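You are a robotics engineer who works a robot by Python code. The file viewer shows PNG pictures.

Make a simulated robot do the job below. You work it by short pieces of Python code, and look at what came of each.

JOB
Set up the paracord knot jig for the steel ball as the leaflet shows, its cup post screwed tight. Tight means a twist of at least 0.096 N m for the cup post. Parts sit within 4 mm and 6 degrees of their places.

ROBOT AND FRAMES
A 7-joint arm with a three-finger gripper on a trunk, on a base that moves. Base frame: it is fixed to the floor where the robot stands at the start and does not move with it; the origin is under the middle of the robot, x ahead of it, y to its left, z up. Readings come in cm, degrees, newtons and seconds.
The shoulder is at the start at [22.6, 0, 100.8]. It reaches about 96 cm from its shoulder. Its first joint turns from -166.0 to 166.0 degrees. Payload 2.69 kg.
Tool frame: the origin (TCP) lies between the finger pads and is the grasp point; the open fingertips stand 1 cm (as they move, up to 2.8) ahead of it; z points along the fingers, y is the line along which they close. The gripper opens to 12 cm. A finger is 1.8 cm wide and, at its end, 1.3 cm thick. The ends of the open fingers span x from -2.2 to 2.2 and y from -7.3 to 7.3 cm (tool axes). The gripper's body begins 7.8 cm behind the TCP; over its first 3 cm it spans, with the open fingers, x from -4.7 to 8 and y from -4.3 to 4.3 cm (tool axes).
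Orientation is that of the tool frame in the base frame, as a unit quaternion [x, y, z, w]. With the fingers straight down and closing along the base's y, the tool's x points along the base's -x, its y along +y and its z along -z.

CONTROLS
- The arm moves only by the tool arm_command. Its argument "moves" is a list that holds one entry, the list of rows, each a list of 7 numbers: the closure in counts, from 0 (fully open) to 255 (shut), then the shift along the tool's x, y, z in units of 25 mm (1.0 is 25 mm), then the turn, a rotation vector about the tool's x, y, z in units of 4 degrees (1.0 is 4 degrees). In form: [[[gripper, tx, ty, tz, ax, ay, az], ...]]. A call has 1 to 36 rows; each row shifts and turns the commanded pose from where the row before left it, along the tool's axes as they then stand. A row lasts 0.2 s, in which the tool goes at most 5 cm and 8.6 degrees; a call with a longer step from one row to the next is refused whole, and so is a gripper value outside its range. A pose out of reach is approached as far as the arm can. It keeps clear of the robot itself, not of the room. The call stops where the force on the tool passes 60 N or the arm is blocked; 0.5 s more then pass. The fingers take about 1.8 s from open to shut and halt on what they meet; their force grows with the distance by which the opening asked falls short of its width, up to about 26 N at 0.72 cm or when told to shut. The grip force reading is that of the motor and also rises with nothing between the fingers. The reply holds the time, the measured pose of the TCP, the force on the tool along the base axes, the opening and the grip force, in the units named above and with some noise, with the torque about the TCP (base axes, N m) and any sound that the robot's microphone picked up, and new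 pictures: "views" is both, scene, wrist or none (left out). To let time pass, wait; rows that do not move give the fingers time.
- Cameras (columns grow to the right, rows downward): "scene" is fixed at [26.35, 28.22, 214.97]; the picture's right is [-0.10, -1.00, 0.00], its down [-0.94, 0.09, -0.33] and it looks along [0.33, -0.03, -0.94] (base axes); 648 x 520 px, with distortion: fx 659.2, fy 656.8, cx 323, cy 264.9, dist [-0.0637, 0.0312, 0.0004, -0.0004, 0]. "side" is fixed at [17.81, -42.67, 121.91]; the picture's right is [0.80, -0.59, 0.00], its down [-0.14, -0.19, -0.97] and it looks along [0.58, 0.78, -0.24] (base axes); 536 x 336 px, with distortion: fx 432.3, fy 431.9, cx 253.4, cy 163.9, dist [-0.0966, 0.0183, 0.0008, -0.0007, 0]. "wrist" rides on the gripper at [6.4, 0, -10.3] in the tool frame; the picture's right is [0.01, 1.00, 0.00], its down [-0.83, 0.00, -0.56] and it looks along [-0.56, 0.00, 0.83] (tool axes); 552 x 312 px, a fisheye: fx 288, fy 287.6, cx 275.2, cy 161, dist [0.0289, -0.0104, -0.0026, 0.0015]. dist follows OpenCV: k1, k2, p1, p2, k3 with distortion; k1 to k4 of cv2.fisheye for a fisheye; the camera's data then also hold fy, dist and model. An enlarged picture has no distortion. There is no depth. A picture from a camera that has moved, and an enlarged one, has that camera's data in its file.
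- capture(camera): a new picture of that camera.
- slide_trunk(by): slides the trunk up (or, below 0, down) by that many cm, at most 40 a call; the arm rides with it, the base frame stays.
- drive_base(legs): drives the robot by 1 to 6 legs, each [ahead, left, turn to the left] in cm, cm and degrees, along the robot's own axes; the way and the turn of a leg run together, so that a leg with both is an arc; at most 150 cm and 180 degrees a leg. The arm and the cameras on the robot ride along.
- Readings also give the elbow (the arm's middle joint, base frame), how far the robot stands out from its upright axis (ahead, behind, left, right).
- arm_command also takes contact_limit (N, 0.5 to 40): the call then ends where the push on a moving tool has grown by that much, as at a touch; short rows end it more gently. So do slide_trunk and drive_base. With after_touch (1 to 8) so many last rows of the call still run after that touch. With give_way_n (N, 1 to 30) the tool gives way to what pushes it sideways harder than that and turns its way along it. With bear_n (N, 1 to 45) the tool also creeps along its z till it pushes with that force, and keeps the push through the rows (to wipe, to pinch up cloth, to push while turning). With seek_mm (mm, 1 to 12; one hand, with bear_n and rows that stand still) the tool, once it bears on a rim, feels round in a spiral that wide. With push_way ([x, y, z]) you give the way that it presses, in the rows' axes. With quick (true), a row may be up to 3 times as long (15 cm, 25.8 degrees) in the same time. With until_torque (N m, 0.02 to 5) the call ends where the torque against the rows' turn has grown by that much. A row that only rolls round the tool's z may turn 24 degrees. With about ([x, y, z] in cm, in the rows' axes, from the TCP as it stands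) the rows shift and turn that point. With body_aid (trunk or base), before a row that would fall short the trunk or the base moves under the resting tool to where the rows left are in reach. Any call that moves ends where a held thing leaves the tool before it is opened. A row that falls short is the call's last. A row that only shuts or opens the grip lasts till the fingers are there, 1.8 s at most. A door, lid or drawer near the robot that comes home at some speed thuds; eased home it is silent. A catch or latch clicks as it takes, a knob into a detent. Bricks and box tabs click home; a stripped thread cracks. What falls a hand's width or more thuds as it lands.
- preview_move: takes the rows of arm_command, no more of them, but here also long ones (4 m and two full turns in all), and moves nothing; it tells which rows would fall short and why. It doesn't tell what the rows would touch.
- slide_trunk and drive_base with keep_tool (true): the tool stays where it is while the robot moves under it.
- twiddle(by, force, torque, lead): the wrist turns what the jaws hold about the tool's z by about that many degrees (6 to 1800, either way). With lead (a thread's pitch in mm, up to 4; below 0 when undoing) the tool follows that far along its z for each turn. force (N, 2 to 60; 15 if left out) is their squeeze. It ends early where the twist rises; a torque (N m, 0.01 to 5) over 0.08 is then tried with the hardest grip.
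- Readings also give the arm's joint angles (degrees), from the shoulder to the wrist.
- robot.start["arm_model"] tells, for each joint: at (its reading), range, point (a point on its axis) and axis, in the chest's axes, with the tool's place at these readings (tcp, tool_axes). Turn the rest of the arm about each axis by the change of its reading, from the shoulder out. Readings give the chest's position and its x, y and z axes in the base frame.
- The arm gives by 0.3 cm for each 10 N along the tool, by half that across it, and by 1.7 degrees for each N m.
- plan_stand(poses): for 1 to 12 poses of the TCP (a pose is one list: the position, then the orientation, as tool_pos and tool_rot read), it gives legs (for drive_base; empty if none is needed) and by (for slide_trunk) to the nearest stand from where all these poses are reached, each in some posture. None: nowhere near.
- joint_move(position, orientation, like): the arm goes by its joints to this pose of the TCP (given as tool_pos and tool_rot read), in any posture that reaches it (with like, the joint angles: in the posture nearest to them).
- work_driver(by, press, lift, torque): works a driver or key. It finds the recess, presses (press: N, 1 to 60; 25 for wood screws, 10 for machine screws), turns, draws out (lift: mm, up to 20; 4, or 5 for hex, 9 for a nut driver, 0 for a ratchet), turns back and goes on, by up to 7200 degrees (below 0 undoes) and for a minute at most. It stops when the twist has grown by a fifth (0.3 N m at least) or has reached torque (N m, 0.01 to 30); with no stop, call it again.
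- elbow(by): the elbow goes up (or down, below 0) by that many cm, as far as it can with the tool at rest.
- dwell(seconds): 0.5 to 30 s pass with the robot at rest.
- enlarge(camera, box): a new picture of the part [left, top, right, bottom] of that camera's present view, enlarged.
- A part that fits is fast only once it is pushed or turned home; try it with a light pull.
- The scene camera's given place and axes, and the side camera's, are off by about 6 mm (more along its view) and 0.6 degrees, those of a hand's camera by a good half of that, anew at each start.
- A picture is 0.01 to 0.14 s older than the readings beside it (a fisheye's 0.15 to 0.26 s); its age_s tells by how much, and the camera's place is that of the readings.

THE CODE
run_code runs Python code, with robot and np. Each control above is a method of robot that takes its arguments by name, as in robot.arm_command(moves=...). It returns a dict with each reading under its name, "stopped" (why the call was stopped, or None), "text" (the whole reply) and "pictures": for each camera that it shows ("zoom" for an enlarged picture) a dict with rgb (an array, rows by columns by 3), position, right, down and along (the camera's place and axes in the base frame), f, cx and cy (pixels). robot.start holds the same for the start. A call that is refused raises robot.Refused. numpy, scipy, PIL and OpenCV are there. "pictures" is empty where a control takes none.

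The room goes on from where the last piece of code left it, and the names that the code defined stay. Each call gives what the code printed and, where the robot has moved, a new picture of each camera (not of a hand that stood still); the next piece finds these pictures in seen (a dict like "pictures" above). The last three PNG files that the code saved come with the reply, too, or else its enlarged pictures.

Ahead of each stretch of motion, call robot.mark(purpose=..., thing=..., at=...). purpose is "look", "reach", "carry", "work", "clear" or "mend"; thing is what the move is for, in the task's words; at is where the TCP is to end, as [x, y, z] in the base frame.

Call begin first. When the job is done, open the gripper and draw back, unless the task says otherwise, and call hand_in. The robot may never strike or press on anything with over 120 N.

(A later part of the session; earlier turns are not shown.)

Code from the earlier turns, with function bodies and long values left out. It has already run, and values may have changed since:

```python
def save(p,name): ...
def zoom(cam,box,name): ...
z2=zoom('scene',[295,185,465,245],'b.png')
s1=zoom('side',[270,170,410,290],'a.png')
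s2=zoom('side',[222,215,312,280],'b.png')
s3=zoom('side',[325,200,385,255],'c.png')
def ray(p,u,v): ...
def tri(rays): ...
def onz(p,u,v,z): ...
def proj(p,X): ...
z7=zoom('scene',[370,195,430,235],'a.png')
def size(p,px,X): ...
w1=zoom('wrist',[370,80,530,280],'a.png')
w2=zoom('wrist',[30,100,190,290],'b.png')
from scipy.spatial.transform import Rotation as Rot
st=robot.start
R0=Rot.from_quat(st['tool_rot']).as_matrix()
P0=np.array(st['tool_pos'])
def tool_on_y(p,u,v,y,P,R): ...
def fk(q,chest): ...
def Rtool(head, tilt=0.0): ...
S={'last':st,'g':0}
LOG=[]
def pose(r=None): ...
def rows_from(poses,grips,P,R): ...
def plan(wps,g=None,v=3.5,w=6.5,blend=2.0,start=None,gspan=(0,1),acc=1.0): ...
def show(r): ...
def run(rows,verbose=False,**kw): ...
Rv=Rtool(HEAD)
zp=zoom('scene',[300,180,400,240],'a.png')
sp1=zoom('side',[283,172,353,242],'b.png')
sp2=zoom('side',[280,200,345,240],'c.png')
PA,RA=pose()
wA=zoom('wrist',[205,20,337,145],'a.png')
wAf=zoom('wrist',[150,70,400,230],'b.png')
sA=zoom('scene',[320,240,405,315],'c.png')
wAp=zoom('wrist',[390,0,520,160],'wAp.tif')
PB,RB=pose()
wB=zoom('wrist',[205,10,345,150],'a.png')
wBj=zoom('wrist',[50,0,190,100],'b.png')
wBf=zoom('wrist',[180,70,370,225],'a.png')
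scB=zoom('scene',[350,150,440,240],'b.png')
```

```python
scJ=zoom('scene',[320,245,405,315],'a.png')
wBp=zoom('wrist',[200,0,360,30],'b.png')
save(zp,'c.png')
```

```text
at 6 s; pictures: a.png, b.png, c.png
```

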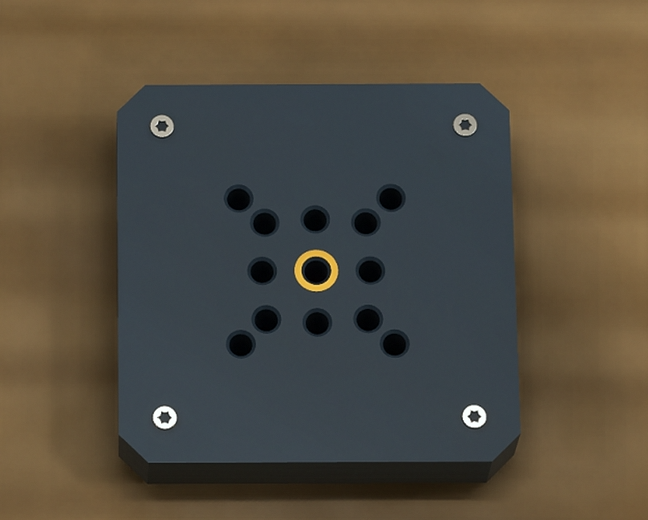

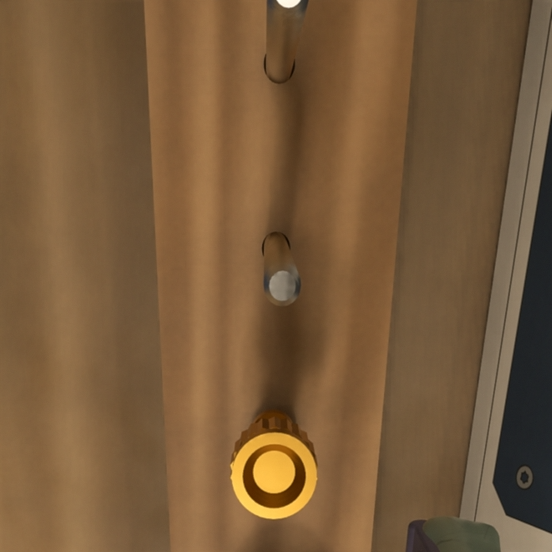

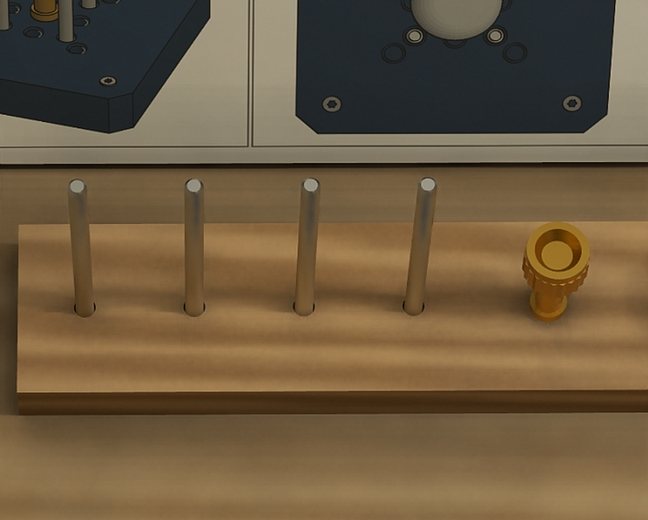

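```python
from scipy.optimize import least_squares
def camR(p):
    M=np.column_stack([p['right'],p['down'],p['along']]); u,_,vt=np.linalg.svd(M); return u@vt
# nominal camera in tool frame
Cn=Rot.from_matrix([RA.T@camR(wA),RB.T@camR(wB),R0.T@camR(w1)]).mean().as_matrix()
cn=np.mean([RA.T@(wA['position']-PA),RB.T@(wB['position']-PB),R0.T@(w1['position']-P0)],0)
print(np.round(Cn.T,4).tolist(),[RA.T@(wA['position']-PA),RB.T@(wB['position']-PB),R0.T@(w1['position']-P0)])
def toolpose(p):
    R=camR(p)@Cn.T; return p['position']-R@cn,R
POSES={'0':toolpose(w1),'A':toolpose(wA),'B':toolpose(wB)}
OBS=[]
def add(cam,pic,pn,d,s=1.0):
    for k,uv in d.items(): OBS.append((cam,pic,pn,k,np.array(uv,float),s))
# jig points: ('j',kind,sx,sy); +x far, +y left
def J(k,a,b): return ('j',k,a,b)
add('scene',scJ,None,{J('h',0,0):(316,270.7),J('h',1,1):(264.5,222),J('h',1,-1):(366,221),J('h',-1,1):(266,319.5),J('h',-1,-1):(368,318.5),J('o',1,1):(238.5,198),J('o',1,-1):(390.5,197),J('o',-1,1):(240.5,344),J('o',-1,-1):(394.5,343),J('s',1,1):(161.7,126),J('s',1,-1):(465,125),J('s',-1,1):(164.5,417.5),J('s',-1,-1):(474,416.3)})
add('side',s2,None,{J('h',0,0):(272,143.5),J('s',1,1):(302,83),J('s',1,-1):(425,158),J('s',-1,1):(123,126.5),J('s',-1,-1):(237,209.5)})
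add('wrist',wA,'A',{J('h',0,0):(277,319.5),J('h',-1,1):(218,260),J('h',1,1):(337,262),J('h',-1,-1):(220.5,373.5),J('h',1,-1):(333,375),J('o',-1,1):(186.5,229),J('o',1,1):(369,232),J('o',-1,-1):(193,399.5),J('o',1,-1):(360,402),J('s',-1,1):(86.5,130.5),J('s',1,1):(469.5,137),J('s',-1,-1):(115.5,475),J('s',1,-1):(436.3,479.5)})
add('wrist',wBj,'B',{J('h',0,0):(311.5,186),J('h',-1,1):(248.5,129.5),J('h',1,1):(341.5,131),J('h',-1,-1):(284.5,237),J('h',1,-1):(371,238.5),J('o',-1,1):(215,100),J('o',1,1):(357.5,101.5),J('o',-1,-1):(272,261.5),J('o',1,-1):(399.5,263),J('s',1,1):(407.5,7),J('s',-1,-1):(233,330.5),J('s',1,-1):(477,333)})
add('scene',zp,None,{'t1':(77,186.3),'t2':(194,185.7),'t3':(311,185),'t4':(428,184.5),'b1':(85,308.5),'b2':(194.3,308),'b3':(303.7,307.5),'b4':(413.3,307),'cup':(557,249.5),'rkn':(17,393),'rkf':(19,225)})
add('scene',z7,None,{'ball':(448.5,251)})
add('scene',z2,None,{'wood':(554.5,250.5)})
add('side',sp1,None,{'t1':(173,20),'t2':(219,38),'t3':(269,57),'t4':(322,77)},1.5)
add('side',sp2,None,{'b1':(141,123.5),'b2':(219,164),'b3':(302.5,207),'b4':(391.5,253.5),'rkn':(9,120),'rkf':(178,82)})
add('side',s3,None,{'cup':(192.5,104),'ball':(308,247)})
add('side',s1,None,{'wood':(392,215.5)})
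add('wrist',wAp,'A',{'t1':(393,85),'t2':(307,265),'t3':(240.5,404),'t4':(187.5,513),'b1':(153,103),'b2':(117,220.5),'b3':(85.5,320),'b4':(59,405),'rkn':(86,17),'rkf':(270,21)},1.5)
add('wrist',wBp,'B',{'t4':(282,285.5),'b4':(276.5,246.5),'b3':(279.5,67),'cup':(274.3,476)})
add('wrist',wBf,'B',{'ball':(287.5,199.5),'wood':(284.5,359)})
# finger points ('f',xname,sign x,side,tip/base)
GAP={'0':11.97,'A':6.81,'B':4.99}
def F(xn,sx,side,tb): return ('f',xn,sx,side,tb)
def fing(pic,pn,th=None,A=None,B=None,s=2.0):
    d={}
    if th: d.update({F('t',1,-1,0):th[0],F('t',-1,-1,0):th[1],F('t',-1,-1,1):th[2]})
    if A: d.update({F('b',1,1,0):A[0],F('a',1,1,0):A[1],F('a',1,1,1):A[2]})
    if B: d.update({F('a',-1,1,0):B[0],F('b',-1,1,0):B[1],F('b',-1,1,1):B[2]})
    add('wrist',pic,pn,d,s)
fing(wBf,'B',[(129,164),(138,251),(78,404)],[(413,96),(402,191),(462,333)],[(398,231),(390,309),(439,469)])
fing(wAf,'A',[(129,192),(137,256),(79,372)],[(418,141),(408,212),(469,318)],[(404,241),(395,299),(442,420)])
fing(w1,'0',None,[(93,87),(71,162),(187,290)],[(63,190),(46,249),(137,393)],3)
fing(w2,'0',[(443,84),(463,155),(349,303)],s=3)
def G(sx,k): return ('g',sx,k)
add('scene',sA,'A',{G(1,0):(195.5,87.5),G(-1,0):(340,86),G(1,1):(193,138),G(-1,1):(332,137)})
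add('scene',scB,'B',{G(1,0):(308,162),G(-1,0):(421,161),G(1,1):(297,216),G(-1,1):(408,215)})
PRI={'wrist':([0]*6,[.35]*3+[.35]*3),'scene':([0]*6,[.6,.6,1.0]+[.6]*3),'side':([0]*6,[.6,.6,1.0]+[.6]*3),
 'jig':([66,17.5,87.6,-5.3],[5,5,5,5]),'jd':([1.4,2.1,4.15,0.05],[.3,.3,.5,.05]),
 'fx':([.9,.4,2.2,.9,.4,2.2,4.8,0],[.05,.05,.05,.2,.2,.2,.5,.1]),'gs':([1.7,-4.3,-12,-8.6,0],[.5,.15,2,1,.05])}
for k,v in {'t1':(81.1,25.5,96.5),'t2':(80.8,22,96.5),'t3':(80.4,18.4,96.5),'t4':(80.1,14.9,96.5),'b1':(81.1,25.5,87.4),'b2':(80.8,22,87.4),'b3':(80.4,18.4,87.4),'b4':(80.1,14.9,87.4),'cup':(79.6,10.5,91.7),'ball':(79,5,88.8),'wood':(78.6,-.9,89.6),'rkn':(78,28,87.4),'rkf':(84,28,87.4)}.items(): PRI[k]=(list(v),[10]*3)
PRI['zt0']=([1.0],[.07]);PRI['ztA']=([2.3],[.5]);PRI['ztB']=([2.55],[.3])
def camof(cam,pic,pn,V):
    d=V[cam]
    if cam=='wrist':
        P,R=tp(pn,V) if pn in POSES else toolpose(pic); C=R@Cn; o=P+R@cn
    else: C=camR(pic); o=np.array(pic['position'])
    return o+C@d[:3], C@Rot.from_rotvec(np.radians(d[3:])).as_matrix()
def tp(pn,V):
    P,R=POSES[pn]; e=V['p'+pn]; return P+e[:3],Rot.from_rotvec(np.radians(e[3:])).as_matrix()@R
def point(k,pn,V):
    if isinstance(k,str): return V[k]
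    if k[0]=='j':
        s=V['jd']['hos'.index(k[1])]; a=np.radians(V['jig'][3])
        return V['jig'][:3]+np.array([s*(k[2]*np.cos(a)-k[3]*np.sin(a)),s*(k[2]*np.sin(a)+k[3]*np.cos(a)),V['jd'][3] if k[1]=='s' else 0])
    P,R=tp(pn,V)
    if k[0]=='f':
        fx=V['fx']; return P+R@np.array([k[2]*fx['tab'.index(k[1])+3*k[4]],k[3]*(GAP[pn]/2+fx[7]),V['zt'+pn][0]-fx[6]*k[4]])
    if k[0]=='g':
        g=V['gs']; return P+R@np.array([k[1]*g[0]+g[4],g[1],g[2+k[2]]])
    if k[0]=='T': return P+R@V[k[1]]
def solve(verbose=True):
    for pn in POSES: PRI.setdefault('p'+pn,([0]*6,[.03]*3+[.08]*3))
    keys=list(PRI); idx=np.cumsum([0]+[len(PRI[k][0]) for k in keys])
    x0=np.concatenate([PRI[k][0] for k in keys]).astype(float); sg=np.concatenate([PRI[k][1] for k in keys])
    un=lambda x:{k:x[idx[i]:idx[i+1]] for i,k in enumerate(keys)}
    def res(x):
        V=un(x); out=[]; cache={}
        for cam,pic,pn,k,uv,s in OBS:
            if id(pic) not in cache: cache[id(pic)]=camof(cam,pic,pn,V)
            o,C=cache[id(pic)]; q=C.T@(point(k,pn,V)-o)
            out.append((np.array([pic['cx'],pic['cy']])+pic['f']*q[:2]/q[2]-uv)/s)
        zs=np.array([V[k][2] for k in('b1','b2','b3','b4','rkn','rkf')]); zt=np.array([V['t%d'%i][2] for i in(1,2,3,4)])
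        ex=[(V['t%d'%i]-V['b%d'%i])[:2]/.1 for i in(1,2,3,4)]
        return np.concatenate(out+[(x-x0)/sg,(zs-zs.mean())/.02,(zt-zt.mean())/.02]+ex)
    sol=least_squares(res,x0,loss='soft_l1',f_scale=2.0,x_scale=np.minimum(sg,1)); V=un(sol.x); SD=un(np.sqrt(np.diag(np.linalg.inv(sol.jac.T@sol.jac))))
    rr=res(sol.x)[:2*len(OBS)].reshape(-1,2); print('rms',np.sqrt((rr**2).mean()))
    for o,e in zip(OBS,rr):
        if np.abs(e).max()>2: print('big',o[0],o[2],o[3],e)
    if verbose:
        for k in keys: print(k,V[k],'+-',SD[k])
    return V
V=solve()
```

```text
[[0.0049, 1.0, 0.0001], [-0.8318, 0.0042, -0.5551], [-0.5551, 0.0026, 0.8318]] [array([  6.48,   0.09, -10.19]), array([  6.34,   0.09, -10.22]), array([  6.26,  -0.12, -10.26])]
rms 0.46745795630244535
big wrist A ('f', 'a', 1, 1, 1) [-2.1   0.41]
wrist [ 0.12  0.1  -0.5  -0.06 -0.01  0.  ] +- [0.03 0.05 0.1  0.14 0.12 0.1 ]
scene [-0.28  0.86 -0.81  0.08 -0.54  0.42] +- [0.27 0.34 0.35 0.15 0.13 0.11]
side [ 0.02  0.09 -0.87 -0.38  0.09  0.13] +- [0.22 0.23 0.27 0.13 0.14 0.14]
jig [66.27 18.03 85.99 -5.64] +- [0.04 0.06 0.12 0.13]
jd [1.42 2.13 4.26 0.07] +- [0.01 0.01 0.01 0.02]
fx [0.9  0.41 2.21 0.56 0.69 1.79 4.99 0.06] +- [0.02 0.02 0.02 0.05 0.04 0.05 0.06 0.02]
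gs [  1.71  -4.26 -12.83  -9.23   0.01] +- [0.01 0.11 0.25 0.25 0.04]
t1 [81.78 26.62 95.18] +- [0.06 0.06 0.12]
t2 [81.42 23.   95.18] +- [0.05 0.06 0.12]
t3 [81.07 19.38 95.18] +- [0.05 0.06 0.12]
t4 [80.7  15.78 95.18] +- [0.04 0.06 0.12]
b1 [81.77 26.59 85.75] +- [0.06 0.07 0.13]
b2 [81.42 23.   85.75] +- [0.05 0.07 0.13]
b3 [81.06 19.37 85.75] +- [0.05 0.06 0.13]
b4 [80.72 15.8  85.74] +- [0.04 0.07 0.13]
cup [80.28 11.4  90.22] +- [0.04 0.07 0.12]
ball [79.74  5.78 87.15] +- [0.05 0.08 0.13]
wood [79.14 -0.26 88.  ] +- [0.06 0.1  0.13]
rkn [78.98 29.1  85.74] +- [0.06 0.07 0.13]
rkf [84.98 28.5  85.74] +- [0.07 0.07 0.13]
zt0 [1.] +- [0.07]
ztA [2.54] +- [0.08]
ztB [2.71] +- [0.08]
p0 [ 0. -0.  0.  0. -0.  0.] +- [0.03 0.03 0.03 0.08 0.08 0.08]
pA [-0.01 -0.03  0.01 -0.04  0.03  0.01] +- [0.03 0.03 0.03 0.07 0.07 0.06]
pB [ 0.01  0.03 -0.01  0.04 -0.   -0.05] +- [0.03 0.03 0.03 0.07 0.07 0.07]
at 6 s; pictures: none, as the robot has not moved
```

```python
for pn,r in (('0',st),('A',LOG[0]),('B',LOG[1])):
    _,t,T=fk(r['joint angles'],np.array(r['chest position']))
    print(pn,POSES[pn][0],np.array(r['tool_pos']),t,np.degrees(Rot.from_matrix(POSES[pn][1]@pose(r)[1].T).as_rotvec()),np.degrees(Rot.from_matrix(POSES[pn][1]@T.T).as_rotvec()))
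def now():
    p=robot.capture(camera='wrist')['pictures']['wrist']; return toolpose(p)
r=run(plan([([80.28,11.4,94.2],Rv)],g=172,start=now(),v=2.5))
wC=zoom('wrist',[195,60,355,220],'a.png')
POSES['C']=toolpose(wC); GAP['C']=r['finger_gap']
wCj=zoom('wrist',[10,0,160,130],'b.png')
scC=zoom('scene',[340,160,430,240],'c.png')
print(POSES['C'][0],fk(r['joint angles'],np.array(r['chest position']))[1])
def pj(cam,pic,X,pn=None):
    o,C=camof(cam,pic,pn,V); q=C.T@(np.array(X)-o); return np.array([pic['cx'],pic['cy']])+pic['f']*q[:2]/q[2]
def cray(cam,pic,u,v,pn=None):
    o,C=camof(cam,pic,pn,V); d=C@np.array([(u-pic['cx'])/pic['f'],(v-pic['cy'])/pic['f'],1]); return o,d/np.linalg.norm(d)
print(pj('wrist',wC,V['cup']),pj('wrist',wC,V['ball']),pj('wrist',wCj,V['jig'][:3]))
```

```text
0 [ 31.46  47.91 100.04] [31.34 48.06 99.99] [31.45 48.09 99.94] [-0.05 -0.1   0.  ] [-0.05 -0.18 -0.02]
A [ 66.69  20.57 101.39] [ 66.59  20.44 101.44] [ 66.73  20.52 101.41] [ 0.11 -0.11  0.03] [-0.06 -0.02  0.04]
B [ 79.7   10.63 100.59] [ 79.64  10.66 100.59] [ 79.71  10.64 100.52] [-0.01  0.05 -0.04] [0.03 0.1  0.07]
{'t': 7.7, 'stopped': None, 'tool_pos': [80.27, 11.4, 94.04], 'tool_rot': [0.74, 0.673, 0.0, 0.002], 'wrist_force': [0.1, 0.0, 0.1], 'moment': [0.0, 0.02, 0.0], 'finger_gap': 3.91, 'grip_force': 0.1, 'joint angles': [27.9, 103.0, -80.7, 76.0, -79.8, 102.0, -34.4], 'elbow': [55.22, -13.18, 109.86], 'chest position': [12.66, -0.06, 100.8]}
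[80.31 11.53 94.12] [80.38 11.31 94.01]
[264.31 199.02] [265.64 367.17] [307.78 247.92]
at 8 s; pictures: scene, wrist, side, a.png, b.png, c.png
```

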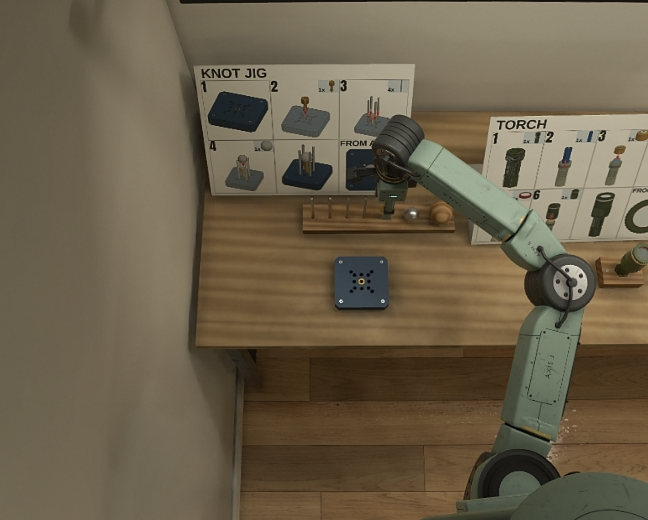

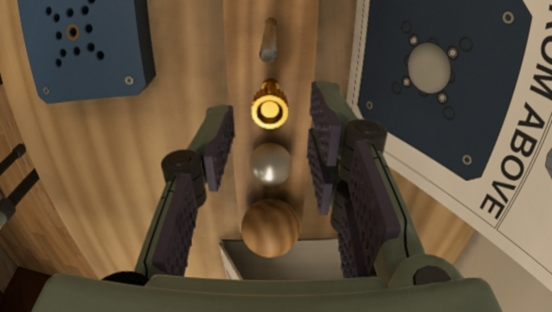

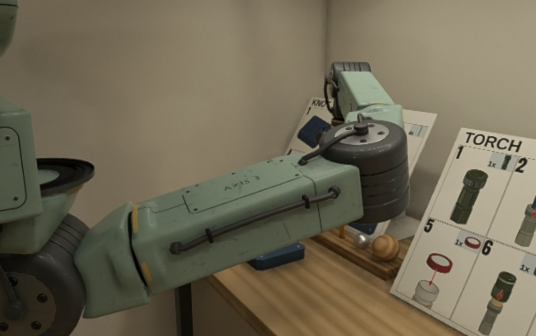

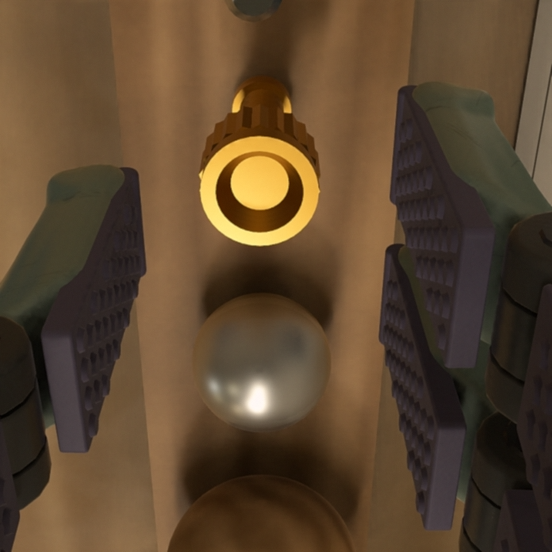

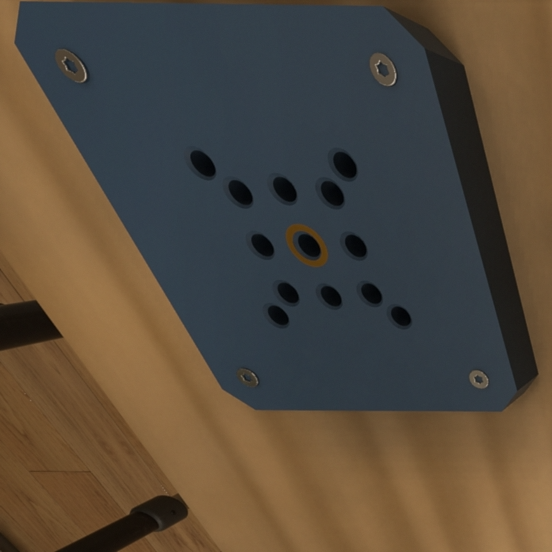

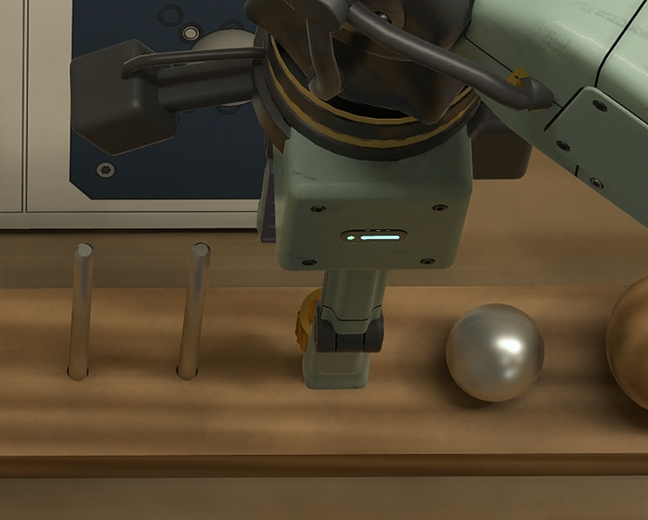

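```python
CH=np.array([12.63,0.07,100.71])
def best(r,pic):
    Pc,Rc=toolpose(pic); Pm,Rm=pose(r); _,t,T=fk(r['joint angles'],np.array(r['chest position']))
    u,_,vt=np.linalg.svd(T); T=u@vt
    P=(Pc+Pm+(t-np.array([0.10,0.0,-0.04])))/3
    return P,Rot.from_matrix([Rc,Rm,T]).mean().as_matrix()
POSES['0']=best(st,w1);POSES['A']=best(LOG[0],wA);POSES['B']=best(LOG[1],wB);POSES['C']=best(LOG[2],wC)
for pn in POSES: PRI['p'+pn]=([0]*6,[.045]*3+[.07]*3)
def now():
    return best(S['last'],robot.capture(camera='wrist')['pictures']['wrist'])
PRI['ztC']=([2.75],[.1])
add('wrist',wC,'C',{'cup':(259.7,190.5),'ball':(262,361.5)})
fing(wC,'C',[(137,168),(146,272),(88,451)],[(399,87),(390,202),(446,366)],[(386,246),(379,335),(425,528)])
add('wrist',wCj,'C',{J('h',0,0):(307,245),J('h',-1,1):(238,192),J('h',1,1):(330.5,193),J('h',-1,-1):(286.5,293),J('h',1,-1):(370,293.5),J('o',-1,1):(201,163),J('o',1,1):(343.5,164.5),J('o',-1,-1):(277,315),J('o',1,-1):(400,315.5),J('s',1,1):(383,69),J('s',-1,1):(71.5,65.5),J('s',-1,-1):(248,378),J('s',1,-1):(479,379.5)})
add('scene',scC,'C',{G(1,0):(318,209),G(-1,0):(440,207.5),G(1,1):(309,262.5),G(-1,1):(428,261.5)})
V=solve()
P,R=tp('C',V); print(P,POSES['C'][0],'cup in tool',R.T@(V['cup']-P), np.degrees(Rot.from_matrix(R@Rv.T).as_rotvec()))
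```

```text
rms 0.5421248579373205
big wrist 0 ('f', 't', -1, -1, 1) [-3.12 -0.27]
wrist [ 0.13  0.11 -0.5  -0.05 -0.02 -0.08] +- [0.03 0.04 0.09 0.11 0.11 0.1 ]
scene [-0.17  0.98 -0.8   0.1  -0.57  0.34] +- [0.25 0.32 0.38 0.14 0.11 0.11]
side [ 0.08  0.13 -0.91 -0.39  0.02  0.12] +- [0.21 0.22 0.29 0.13 0.13 0.13]
jig [66.19 17.99 85.96 -5.54] +- [0.05 0.06 0.12 0.12]
jd [1.42 2.13 4.27 0.08] +- [0.01 0.01 0.01 0.02]
fx [0.9  0.4  2.19 0.5  0.75 1.71 5.06 0.04] +- [0.02 0.02 0.02 0.04 0.04 0.05 0.05 0.02]
gs [  1.71  -4.34 -12.92  -9.32   0.01] +- [0.01 0.11 0.23 0.23 0.04]
t1 [81.7  26.6  95.15] +- [0.05 0.06 0.11]
t2 [81.34 22.98 95.15] +- [0.05 0.05 0.11]
t3 [80.99 19.36 95.15] +- [0.05 0.05 0.11]
t4 [80.64 15.76 95.15] +- [0.04 0.05 0.11]
b1 [81.68 26.57 85.72] +- [0.05 0.06 0.13]
b2 [81.33 22.98 85.72] +- [0.05 0.06 0.13]
b3 [80.98 19.35 85.72] +- [0.04 0.06 0.12]
b4 [80.65 15.79 85.71] +- [0.04 0.06 0.12]
cup [80.21 11.39 90.18] +- [0.04 0.06 0.12]
ball [79.68  5.76 87.12] +- [0.04 0.07 0.12]
wood [79.1  -0.28 87.97] +- [0.05 0.09 0.13]
rkn [78.89 29.08 85.71] +- [0.05 0.07 0.13]
rkf [84.89 28.49 85.71] +- [0.06 0.07 0.13]
zt0 [1.] +- [0.06]
ztA [2.52] +- [0.06]
ztB [2.68] +- [0.06]
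p0 [ 0.  0.  0. -0. -0. -0.] +- [0.04 0.04 0.04 0.07 0.07 0.07]
pA [-0.01 -0.01 -0.04 -0.01  0.03  0.03] +- [0.04 0.04 0.04 0.06 0.06 0.06]
pB [ 0.01  0.01 -0.03  0.03  0.05 -0.01] +- [0.03 0.03 0.04 0.05 0.06 0.05]
pC [ 0.    0.    0.1  -0.02 -0.02 -0.03] +- [0.03 0.03 0.05 0.05 0.06 0.06]
ztC [2.76] +- [0.06]
[80.29 11.42 94.17] [80.29 11.41 94.07] cup in tool [-0.01 -0.1   3.99] [-0.29 -0.25 -0.14]
at 8 s; pictures: none, as the robot has not moved
```

```python
robot.mark(purpose='reach',thing='cup post',at=[80.2,11.4,90.6])
rows=plan([(V['cup']+[0,0,0.45],Rv)],start=tp('C',V),v=1.5,acc=0.6)
rows+= [[255,0,0,0,0,0,0]]*2
r=run(rows,verbose=True)
wD=zoom('wrist',[215,70,335,190],'a.png')
POSES['D']=best(r,wD); GAP['D']=r['finger_gap']
wDj=zoom('wrist',[0,0,150,140],'b.png')
sdD=zoom('side',[315,195,375,250],'c.png')
print(POSES['D'][0],pj('wrist',wD,V['cup']))
```

```text
t: 10.0
tool_pos: [80.13, 11.4, 90.73]
tool_rot: [0.74, 0.673, 0.0, -0.002]
wrist_force: [-1.2, -0.5, -0.6]
mean force: [0.29, 0.16, 0.23]
moment: [-0.01, -0.02, 0.0]
finger_gap: 1.99
grip_force: 25.7
joint angles: [29.0, 100.2, -82.3, 78.7, -81.0, 99.4, -33.5]
elbow: [55.41, -14.22, 107.37]
joints allow a turn about the tool's z of: [210.0, -130.0]
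trunk travel left (down, up): [-58.5, 2.9]
robot x, y, heading: [0.08, -0.07, -0.0]
stands out: [85.3, 30.6, 30.6, 30.6]
chest position: [12.65, -0.06, 100.8]
chest axes: [[1.0, 0.0, 0.0], [0.0, 1.0, 0.0], [0.0, 0.0, 1.0]]
[80.08 11.4  90.63] [269.86 352.63]
at 10 s; pictures: scene, wrist, side, a.png, b.png, c.png
```

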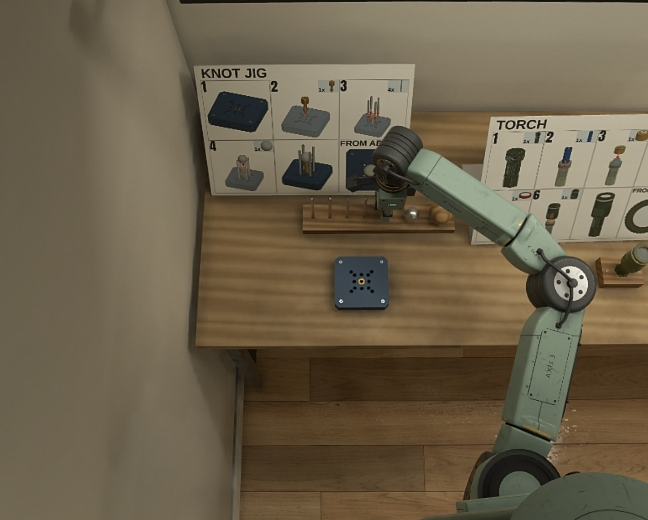

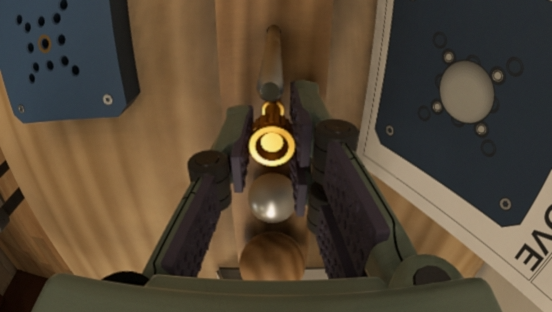

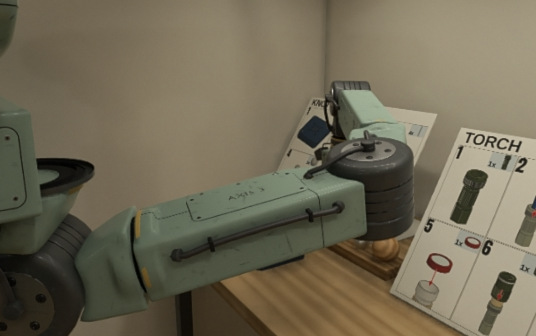

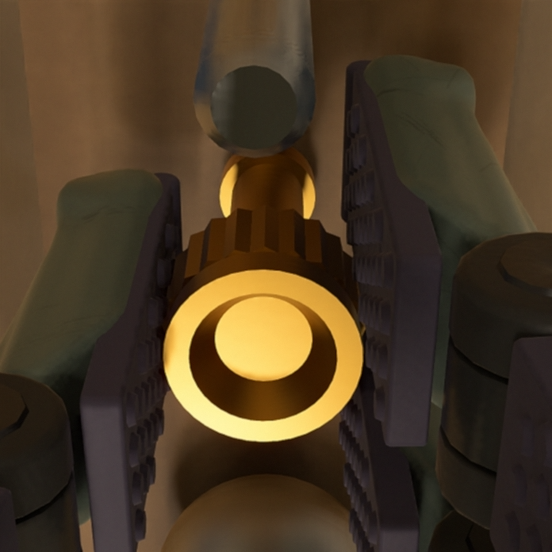

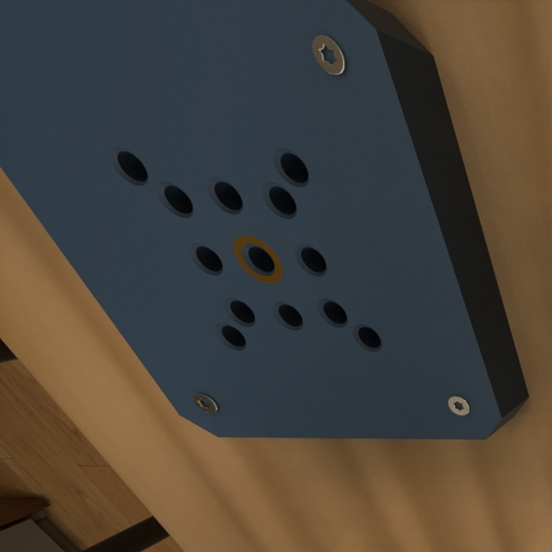

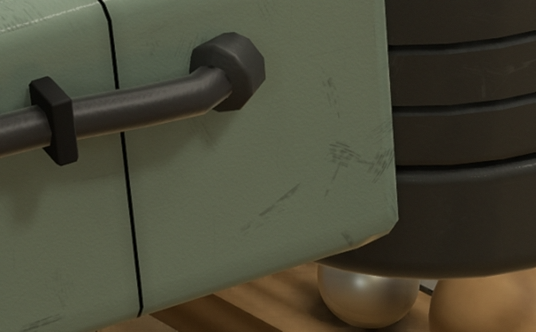

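```python
add('wrist',wDj,'D',{J('h',0,0):(259,259.5),J('h',-1,1):(176.5,199.5),J('h',1,1):(280.5,201),J('h',-1,-1):(241,311.5),J('h',1,-1):(333.5,312.5),J('o',-1,1):(130.5,166),J('o',1,1):(292.5,167.5),J('o',-1,-1):(232.5,336),J('o',1,-1):(368,337.5),J('s',1,1):(329,55),J('s',-1,-1):(206,403.5),J('s',1,-1):(458.5,406)})
add('wrist',wD,'D',{'t4':(254.5,106)},4)
robot.mark(purpose='carry',thing='cup post',at=[66.2,18.0,91.6])
P,R=POSES['D']; JC=V['jig'][:3].copy()
r=run(plan([(P+[0,0,3.3],Rv),([75,11.6,94],Rv),([JC[0],JC[1],93.0],Rv)],start=(P,R),v=2.5,acc=0.6,blend=1.5))
wE=zoom('wrist',[225,50,325,170],'a.png')
POSES['E']=best(r,wE); GAP['E']=r['finger_gap']
wEj=zoom('wrist',[160,10,390,210],'b.png')
scE=zoom('scene',[320,230,405,315],'c.png')
print(POSES['E'][0],np.degrees(Rot.from_matrix(POSES['E'][1]@Rv.T).as_rotvec()))
```

```text
{'t': 12.8, 'stopped': None, 'tool_pos': [66.08, 17.75, 92.85], 'tool_rot': [0.739, 0.673, 0.001, -0.001], 'wrist_force': [-0.3, 0.2, -0.5], 'moment': [0.05, -0.02, 0.0], 'finger_gap': 1.99, 'grip_force': 26.1, 'joint angles': [32.3, 103.6, -77.2, 105.0, -73.3, 98.3, -9.2], 'elbow': [53.9, -15.74, 109.65], 'chest position': [12.65, -0.06, 100.8]}
[66.05 17.85 92.79] [ 0.15  0.01 -0.06]
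at 13 s; pictures: scene, wrist, side, a.png, b.png, c.png
```

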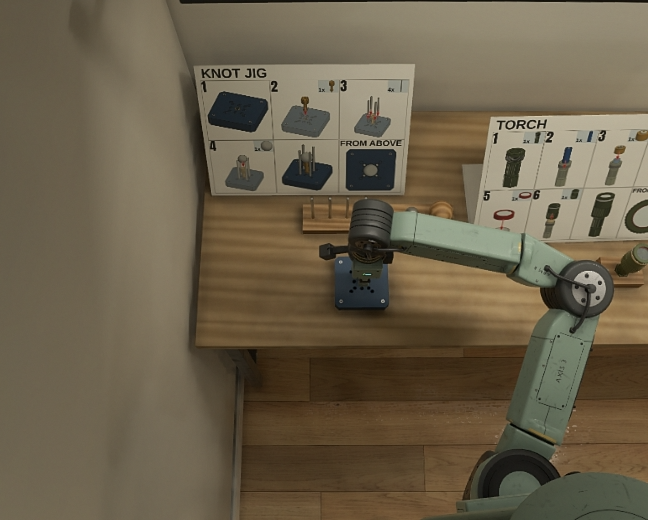

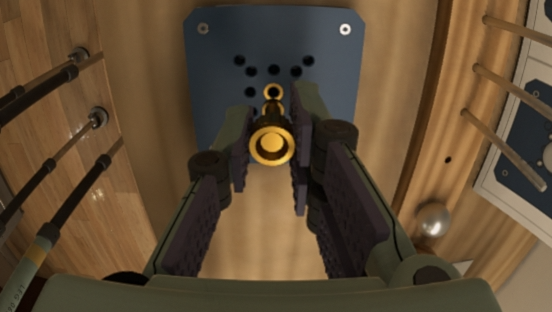

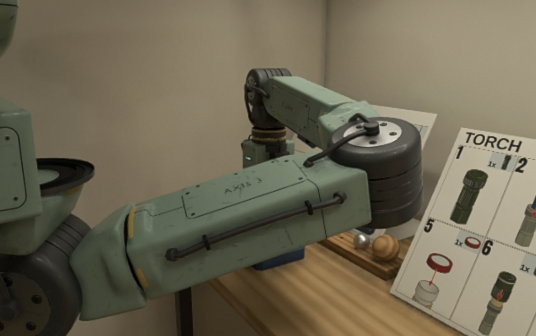

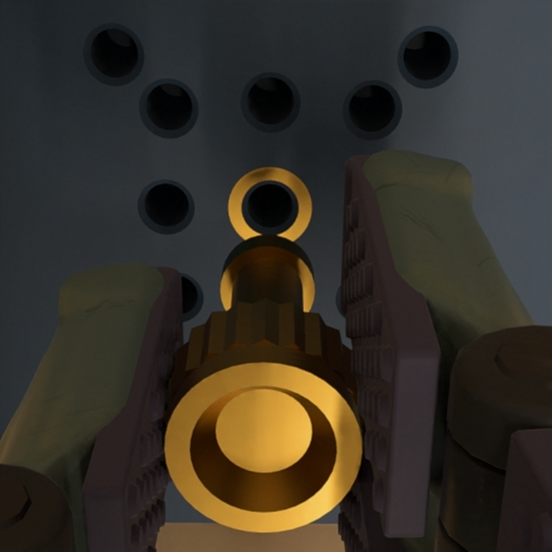

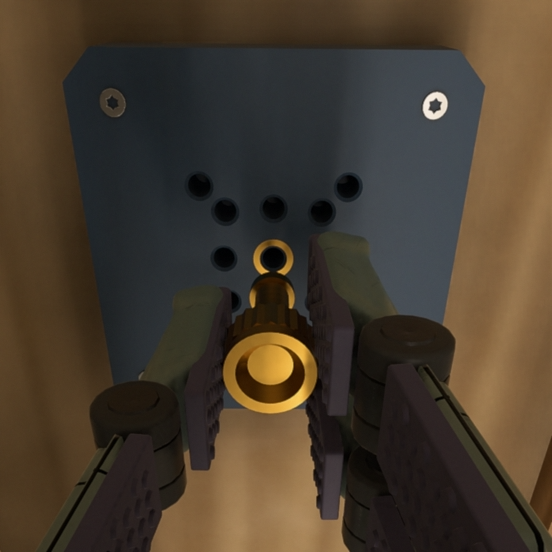

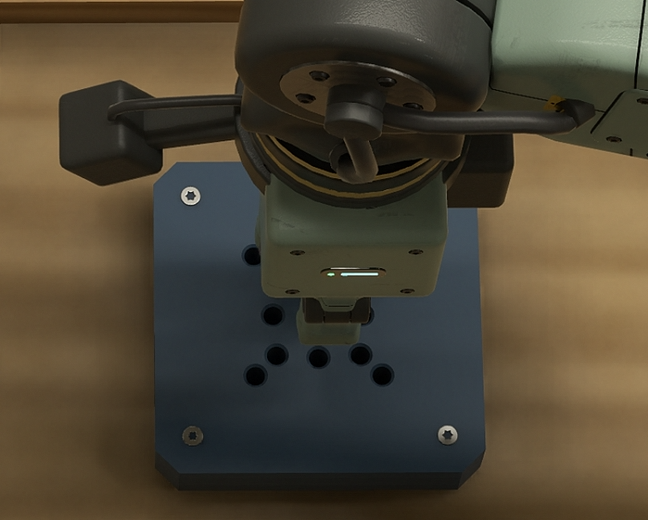

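```python
add('wrist',wE,'E',{J('h',0,0):(270.3,205),J('h',-1,1):(168.3,108),J('h',1,1):(372.7,109.3),J('o',-1,1):(114,54.5),J('o',1,1):(428.3,56.7)})
add('wrist',wEj,'E',{J('s',-1,1):(112.7,102.7),J('s',1,1):(435,105.3)})
add('scene',scE,'E',{G(1,0):(296,253),G(-1,0):(416,252),G(1,1):(292,292),G(-1,1):(407,291)})
add('scene',scE,None,{J('s',1,1):(190.5,196),J('s',-1,1):(192,436),J('s',-1,-1):(447.3,435)})
for pn in POSES: PRI['p'+pn]=([0]*6,[.05]*3+[.07]*3)
V=solve()
def onplane(cam,pic,u,v,z,pn=None):
    o,d=cray(cam,pic,u,v,pn); return o+d*(z-o[2])/d[2]
def depth(cam,pic,X,pn=None):
    o,C=camof(cam,pic,pn,V); return (C.T@(X-o))[2]
dcup=119*depth('wrist',wC,V['cup'],'C')/wC['f']; print('cup dia',dcup,105*depth('scene',z7,V['cup'])/z7['f'],'ball',164*depth('scene',z7,V['ball'])/z7['f'], 'collar',61*depth('scene',z7,V['cup']-[0,0,4])/z7['f'])
PD,RD=tp('D',V); PE,RE=tp('E',V)
c=onplane('wrist',wD,263.3,355.5,V['cup'][2],'D'); cT=RD.T@(c-PD); print('cup D',c,cT,PD)
c=onplane('wrist',wE,263.5,447,PE[2]-cT[2],'E'); print('cup E',c,RE.T@(c-PE),198*depth('wrist',wE,c,'E')/wE['f'])
h=V['cup'][2]-V['b4'][2]
c2=onplane('wrist',wE,268,236,c[2]-h,'E'); print('collar edge',c2,RE.T@(c2-PE),94*depth('wrist',wE,c-[0,0,h-.5],'E')/wE['f'])
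print(PE,h)
```

```text
rms 0.5412336738634679
big wrist 0 ('f', 'a', 1, 1, 1) [2.01 0.08]
big wrist 0 ('f', 't', -1, -1, 1) [-3.17 -0.29]
big wrist E ('j', 'h', 0, 0) [0.04 2.45]
wrist [ 0.13  0.1  -0.48 -0.08 -0.03 -0.07] +- [0.02 0.04 0.09 0.1  0.1  0.09]
scene [-0.14  1.07 -0.63  0.13 -0.57  0.34] +- [0.24 0.33 0.33 0.14 0.11 0.1 ]
side [ 0.07  0.1  -0.85 -0.41  0.02  0.12] +- [0.2  0.22 0.25 0.13 0.13 0.13]
jig [66.17 17.97 85.98 -5.53] +- [0.04 0.05 0.11 0.11]
jd [1.42 2.13 4.26 0.09] +- [0.01 0.01 0.01 0.01]
fx [0.9  0.4  2.19 0.5  0.75 1.71 5.06 0.04] +- [0.02 0.02 0.02 0.04 0.04 0.05 0.05 0.02]
gs [  1.7   -4.47 -13.1   -9.53   0.02] +- [0.01 0.1  0.22 0.22 0.04]
t1 [81.66 26.57 95.17] +- [0.05 0.05 0.1 ]
t2 [81.3  22.95 95.17] +- [0.05 0.05 0.1 ]
t3 [80.95 19.34 95.17] +- [0.04 0.05 0.1 ]
t4 [80.6  15.74 95.17] +- [0.03 0.05 0.1 ]
b1 [81.64 26.54 85.74] +- [0.05 0.06 0.11]
b2 [81.29 22.95 85.74] +- [0.05 0.06 0.11]
b3 [80.94 19.32 85.74] +- [0.04 0.05 0.11]
b4 [80.61 15.77 85.73] +- [0.04 0.05 0.11]
cup [80.17 11.38 90.19] +- [0.03 0.05 0.11]
ball [79.64  5.76 87.15] +- [0.04 0.06 0.11]
wood [79.07 -0.28 88.  ] +- [0.05 0.08 0.12]
rkn [78.85 29.04 85.73] +- [0.05 0.06 0.11]
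rkf [84.85 28.45 85.73] +- [0.06 0.06 0.12]
zt0 [1.] +- [0.06]
ztA [2.51] +- [0.06]
ztB [2.68] +- [0.06]
p0 [-0.  0.  0. -0.  0. -0.] +- [0.05 0.05 0.05 0.07 0.07 0.07]
pA [-0.01 -0.03 -0.03  0.03  0.1   0.03] +- [0.03 0.03 0.04 0.05 0.06 0.05]
pB [-0.02  0.   -0.02  0.02  0.08 -0.  ] +- [0.03 0.03 0.04 0.05 0.06 0.05]
pC [-0.02 -0.    0.13 -0.03  0.   -0.01] +- [0.03 0.03 0.04 0.05 0.06 0.05]
ztC [2.76] +- [0.06]
pD [ 0.05  0.02 -0.08 -0.02 -0.01 -0.  ] +- [0.03 0.03 0.04 0.07 0.06 0.06]
pE [ 0.02  0.01  0.04 -0.01 -0.12 -0.02] +- [0.03 0.03 0.04 0.05 0.08 0.06]
cup dia 2.0250790379819943 2.022910233378187 ball 3.2248532121614297 collar 1.207688616626497
cup D [80.16 11.37 90.19] [-0.05  0.04  0.35] [80.13 11.42 90.55]
cup E [66.11 17.8  92.47] [-0.05  0.04  0.35] 2.026277586469448
collar edge [66.18 18.33 88.01] [0.47 0.06 4.82] 1.20936801896198
[66.07 17.85 92.83] 4.466065880889218
at 13 s; pictures: none, as the robot has not moved
```

```python
robot.mark(purpose='carry',thing='cup post',at=[66.13,18.04,91.4])
poses=[(np.array(p),Rv) for p in [(66.11,17.97,92.65),(66.13,18.04,92.4),(66.13,18.04,92.15)]]+[(np.array([66.13,18.04,z]),Rv) for z in np.arange(91.95,90.75,-0.12)]
r=run(rows_from(poses,[255]*len(poses),PE,RE),contact_limit=3.5,verbose=True)
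wF=zoom('wrist',[225,50,325,170],'a.png')
POSES['F']=best(r,wF); print(POSES['F'][0])
```

```text
t: 15.7
tool_pos: [66.17, 18.01, 91.31]
tool_rot: [0.739, 0.673, 0.0, -0.001]
wrist_force: [-0.4, -2.5, -0.8]
moment: [-0.06, -0.03, 0.03]
finger_gap: 1.99
grip_force: 25.6
joint angles: [32.1, 102.6, -78.7, 105.5, -74.7, 97.2, -8.9]
elbow: [53.99, -15.84, 109.26]
joints allow a turn about the tool's z of: [190.0, -160.0]
trunk travel left (down, up): [-58.6, 2.8]
robot x, y, heading: [0.08, -0.07, -0.0]
stands out: [70.6, 30.6, 30.6, 30.6]
chest position: [12.65, -0.08, 100.8]
chest axes: [[1.0, -0.0002, 0.0001], [0.0002, 1.0, 0.0002], [-0.0001, -0.0002, 1.0]]
stopped in row 12: the force on the tool changed by as much as was asked; the commanded pose now lies on the row's line, as far along as the tool got
[66.19 18.03 91.35]
at 16 s; pictures: scene, wrist, side, a.png
```

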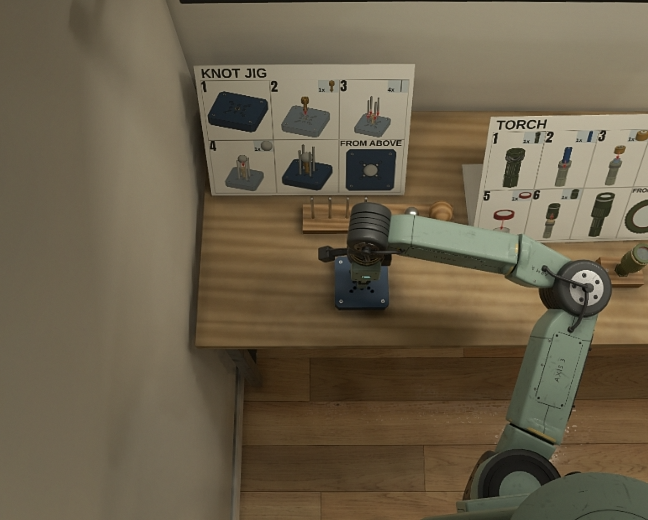

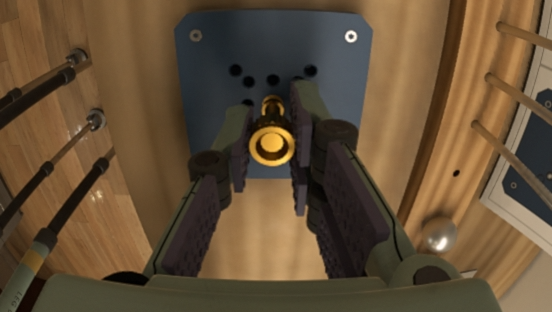

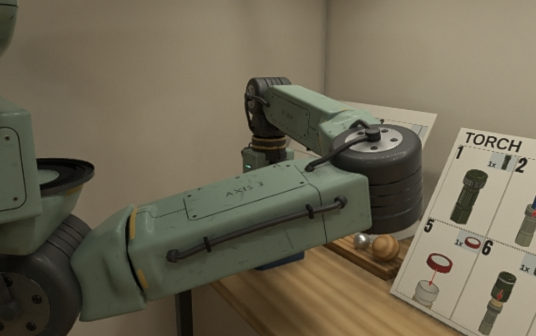

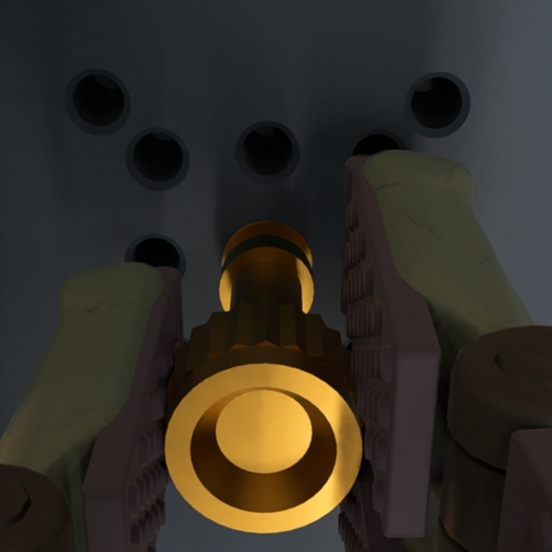

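```python
robot.mark(purpose='work',thing='cup post',at=[66.17,17.97,91.2])
rows=[[255,-0.05/2.5,0,0,0,0,0]]+[[255,0,0,0,0,0,0]]*3
r=run(rows,bear_n=5,verbose=True)
wF=zoom('wrist',[225,50,325,170],'a.png')
print(best(r,wF)[0])
```

```text
t: 16.6
tool_pos: [66.17, 18.01, 91.31]
tool_rot: [0.737, 0.676, 0.001, 0.0]
wrist_force: [-3.8, -3.4, 4.4]
mean force: [-2.61, -3.76, 4.32]
moment: [-0.03, 0.05, -0.02]
finger_gap: 1.99
grip_force: 25.5
joint angles: [32.0, 102.5, -78.8, 105.4, -74.7, 97.2, -9.5]
elbow: [54.06, -15.49, 109.17]
joints allow a turn about the tool's z of: [190.0, -160.0]
trunk travel left (down, up): [-58.6, 2.8]
robot x, y, heading: [0.08, -0.07, -0.0]
stands out: [70.6, 30.6, 30.6, 30.6]
chest position: [12.61, -0.08, 100.81]
chest axes: [[1.0, 0.0, 0.0005], [0.0, 1.0, 0.0003], [-0.0005, -0.0003, 1.0]]
[66.21 18.03 91.29]
at 17 s; pictures: scene, wrist, side, a.png
```

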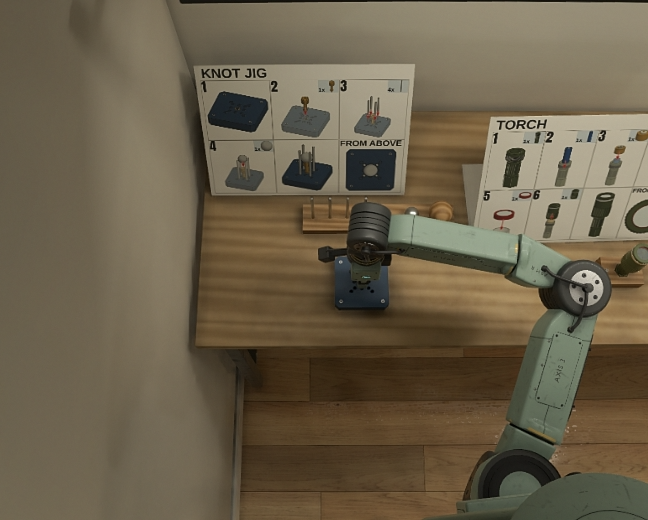

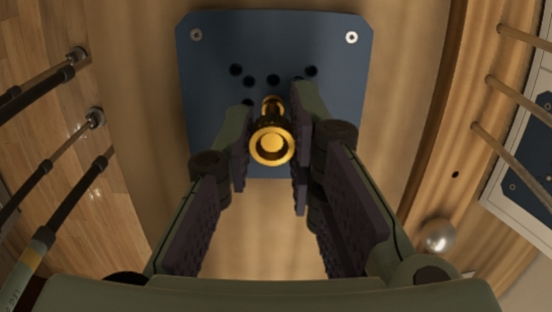

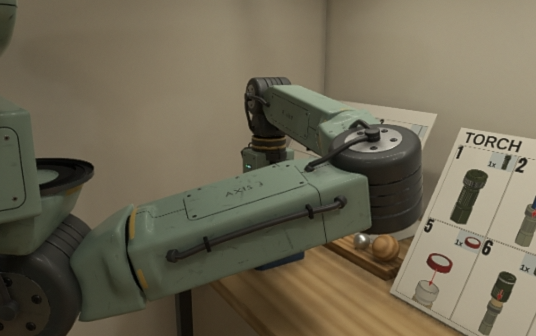

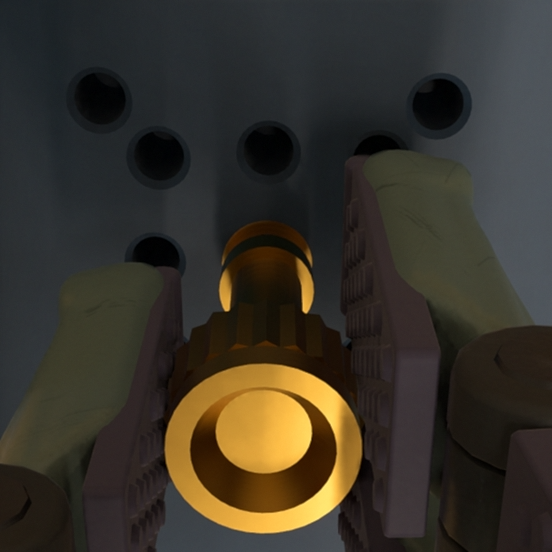

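```python
robot.mark(purpose='work',thing='cup post',at=[66.17,17.97,90.8])
r=robot.twiddle(by=720,force=15,torque=0.14,lead=1.0); S['last']=r; LOG.append(r); print(r['text'])
wG=zoom('wrist',[225,50,325,170],'a.png')
wGj=zoom('wrist',[160,10,390,210],'b.png')
print(best(r,wG)[0])
```

```text
t: 45.0
tool_pos: [66.13, 17.92, 91.08]
tool_rot: [0.739, 0.674, -0.001, 0.001]
wrist_force: [0.5, -0.2, 0.0]
mean force: [-0.13, -0.3, 0.29]
moment: [0.02, 0.02, -0.03]
finger_gap: 2.92
grip_force: 0.0
joint angles: [32.4, 104.3, -80.3, 105.6, -73.5, 95.3, -9.6]
elbow: [54.17, -15.48, 110.09]
trunk travel left (down, up): [-58.6, 2.8]
robot x, y, heading: [0.08, -0.07, -0.0]
stands out: [70.7, 30.6, 30.6, 30.6]
chest position: [12.65, -0.06, 100.8]
chest axes: [[1.0, 0.0, 0.0], [0.0, 1.0, 0.0], [0.0, 0.0, 1.0]]
fingers rolled: 720.0
strokes: 6
[66.18 18.   91.04]
at 45 s; pictures: scene, wrist, side, a.png, b.png
```

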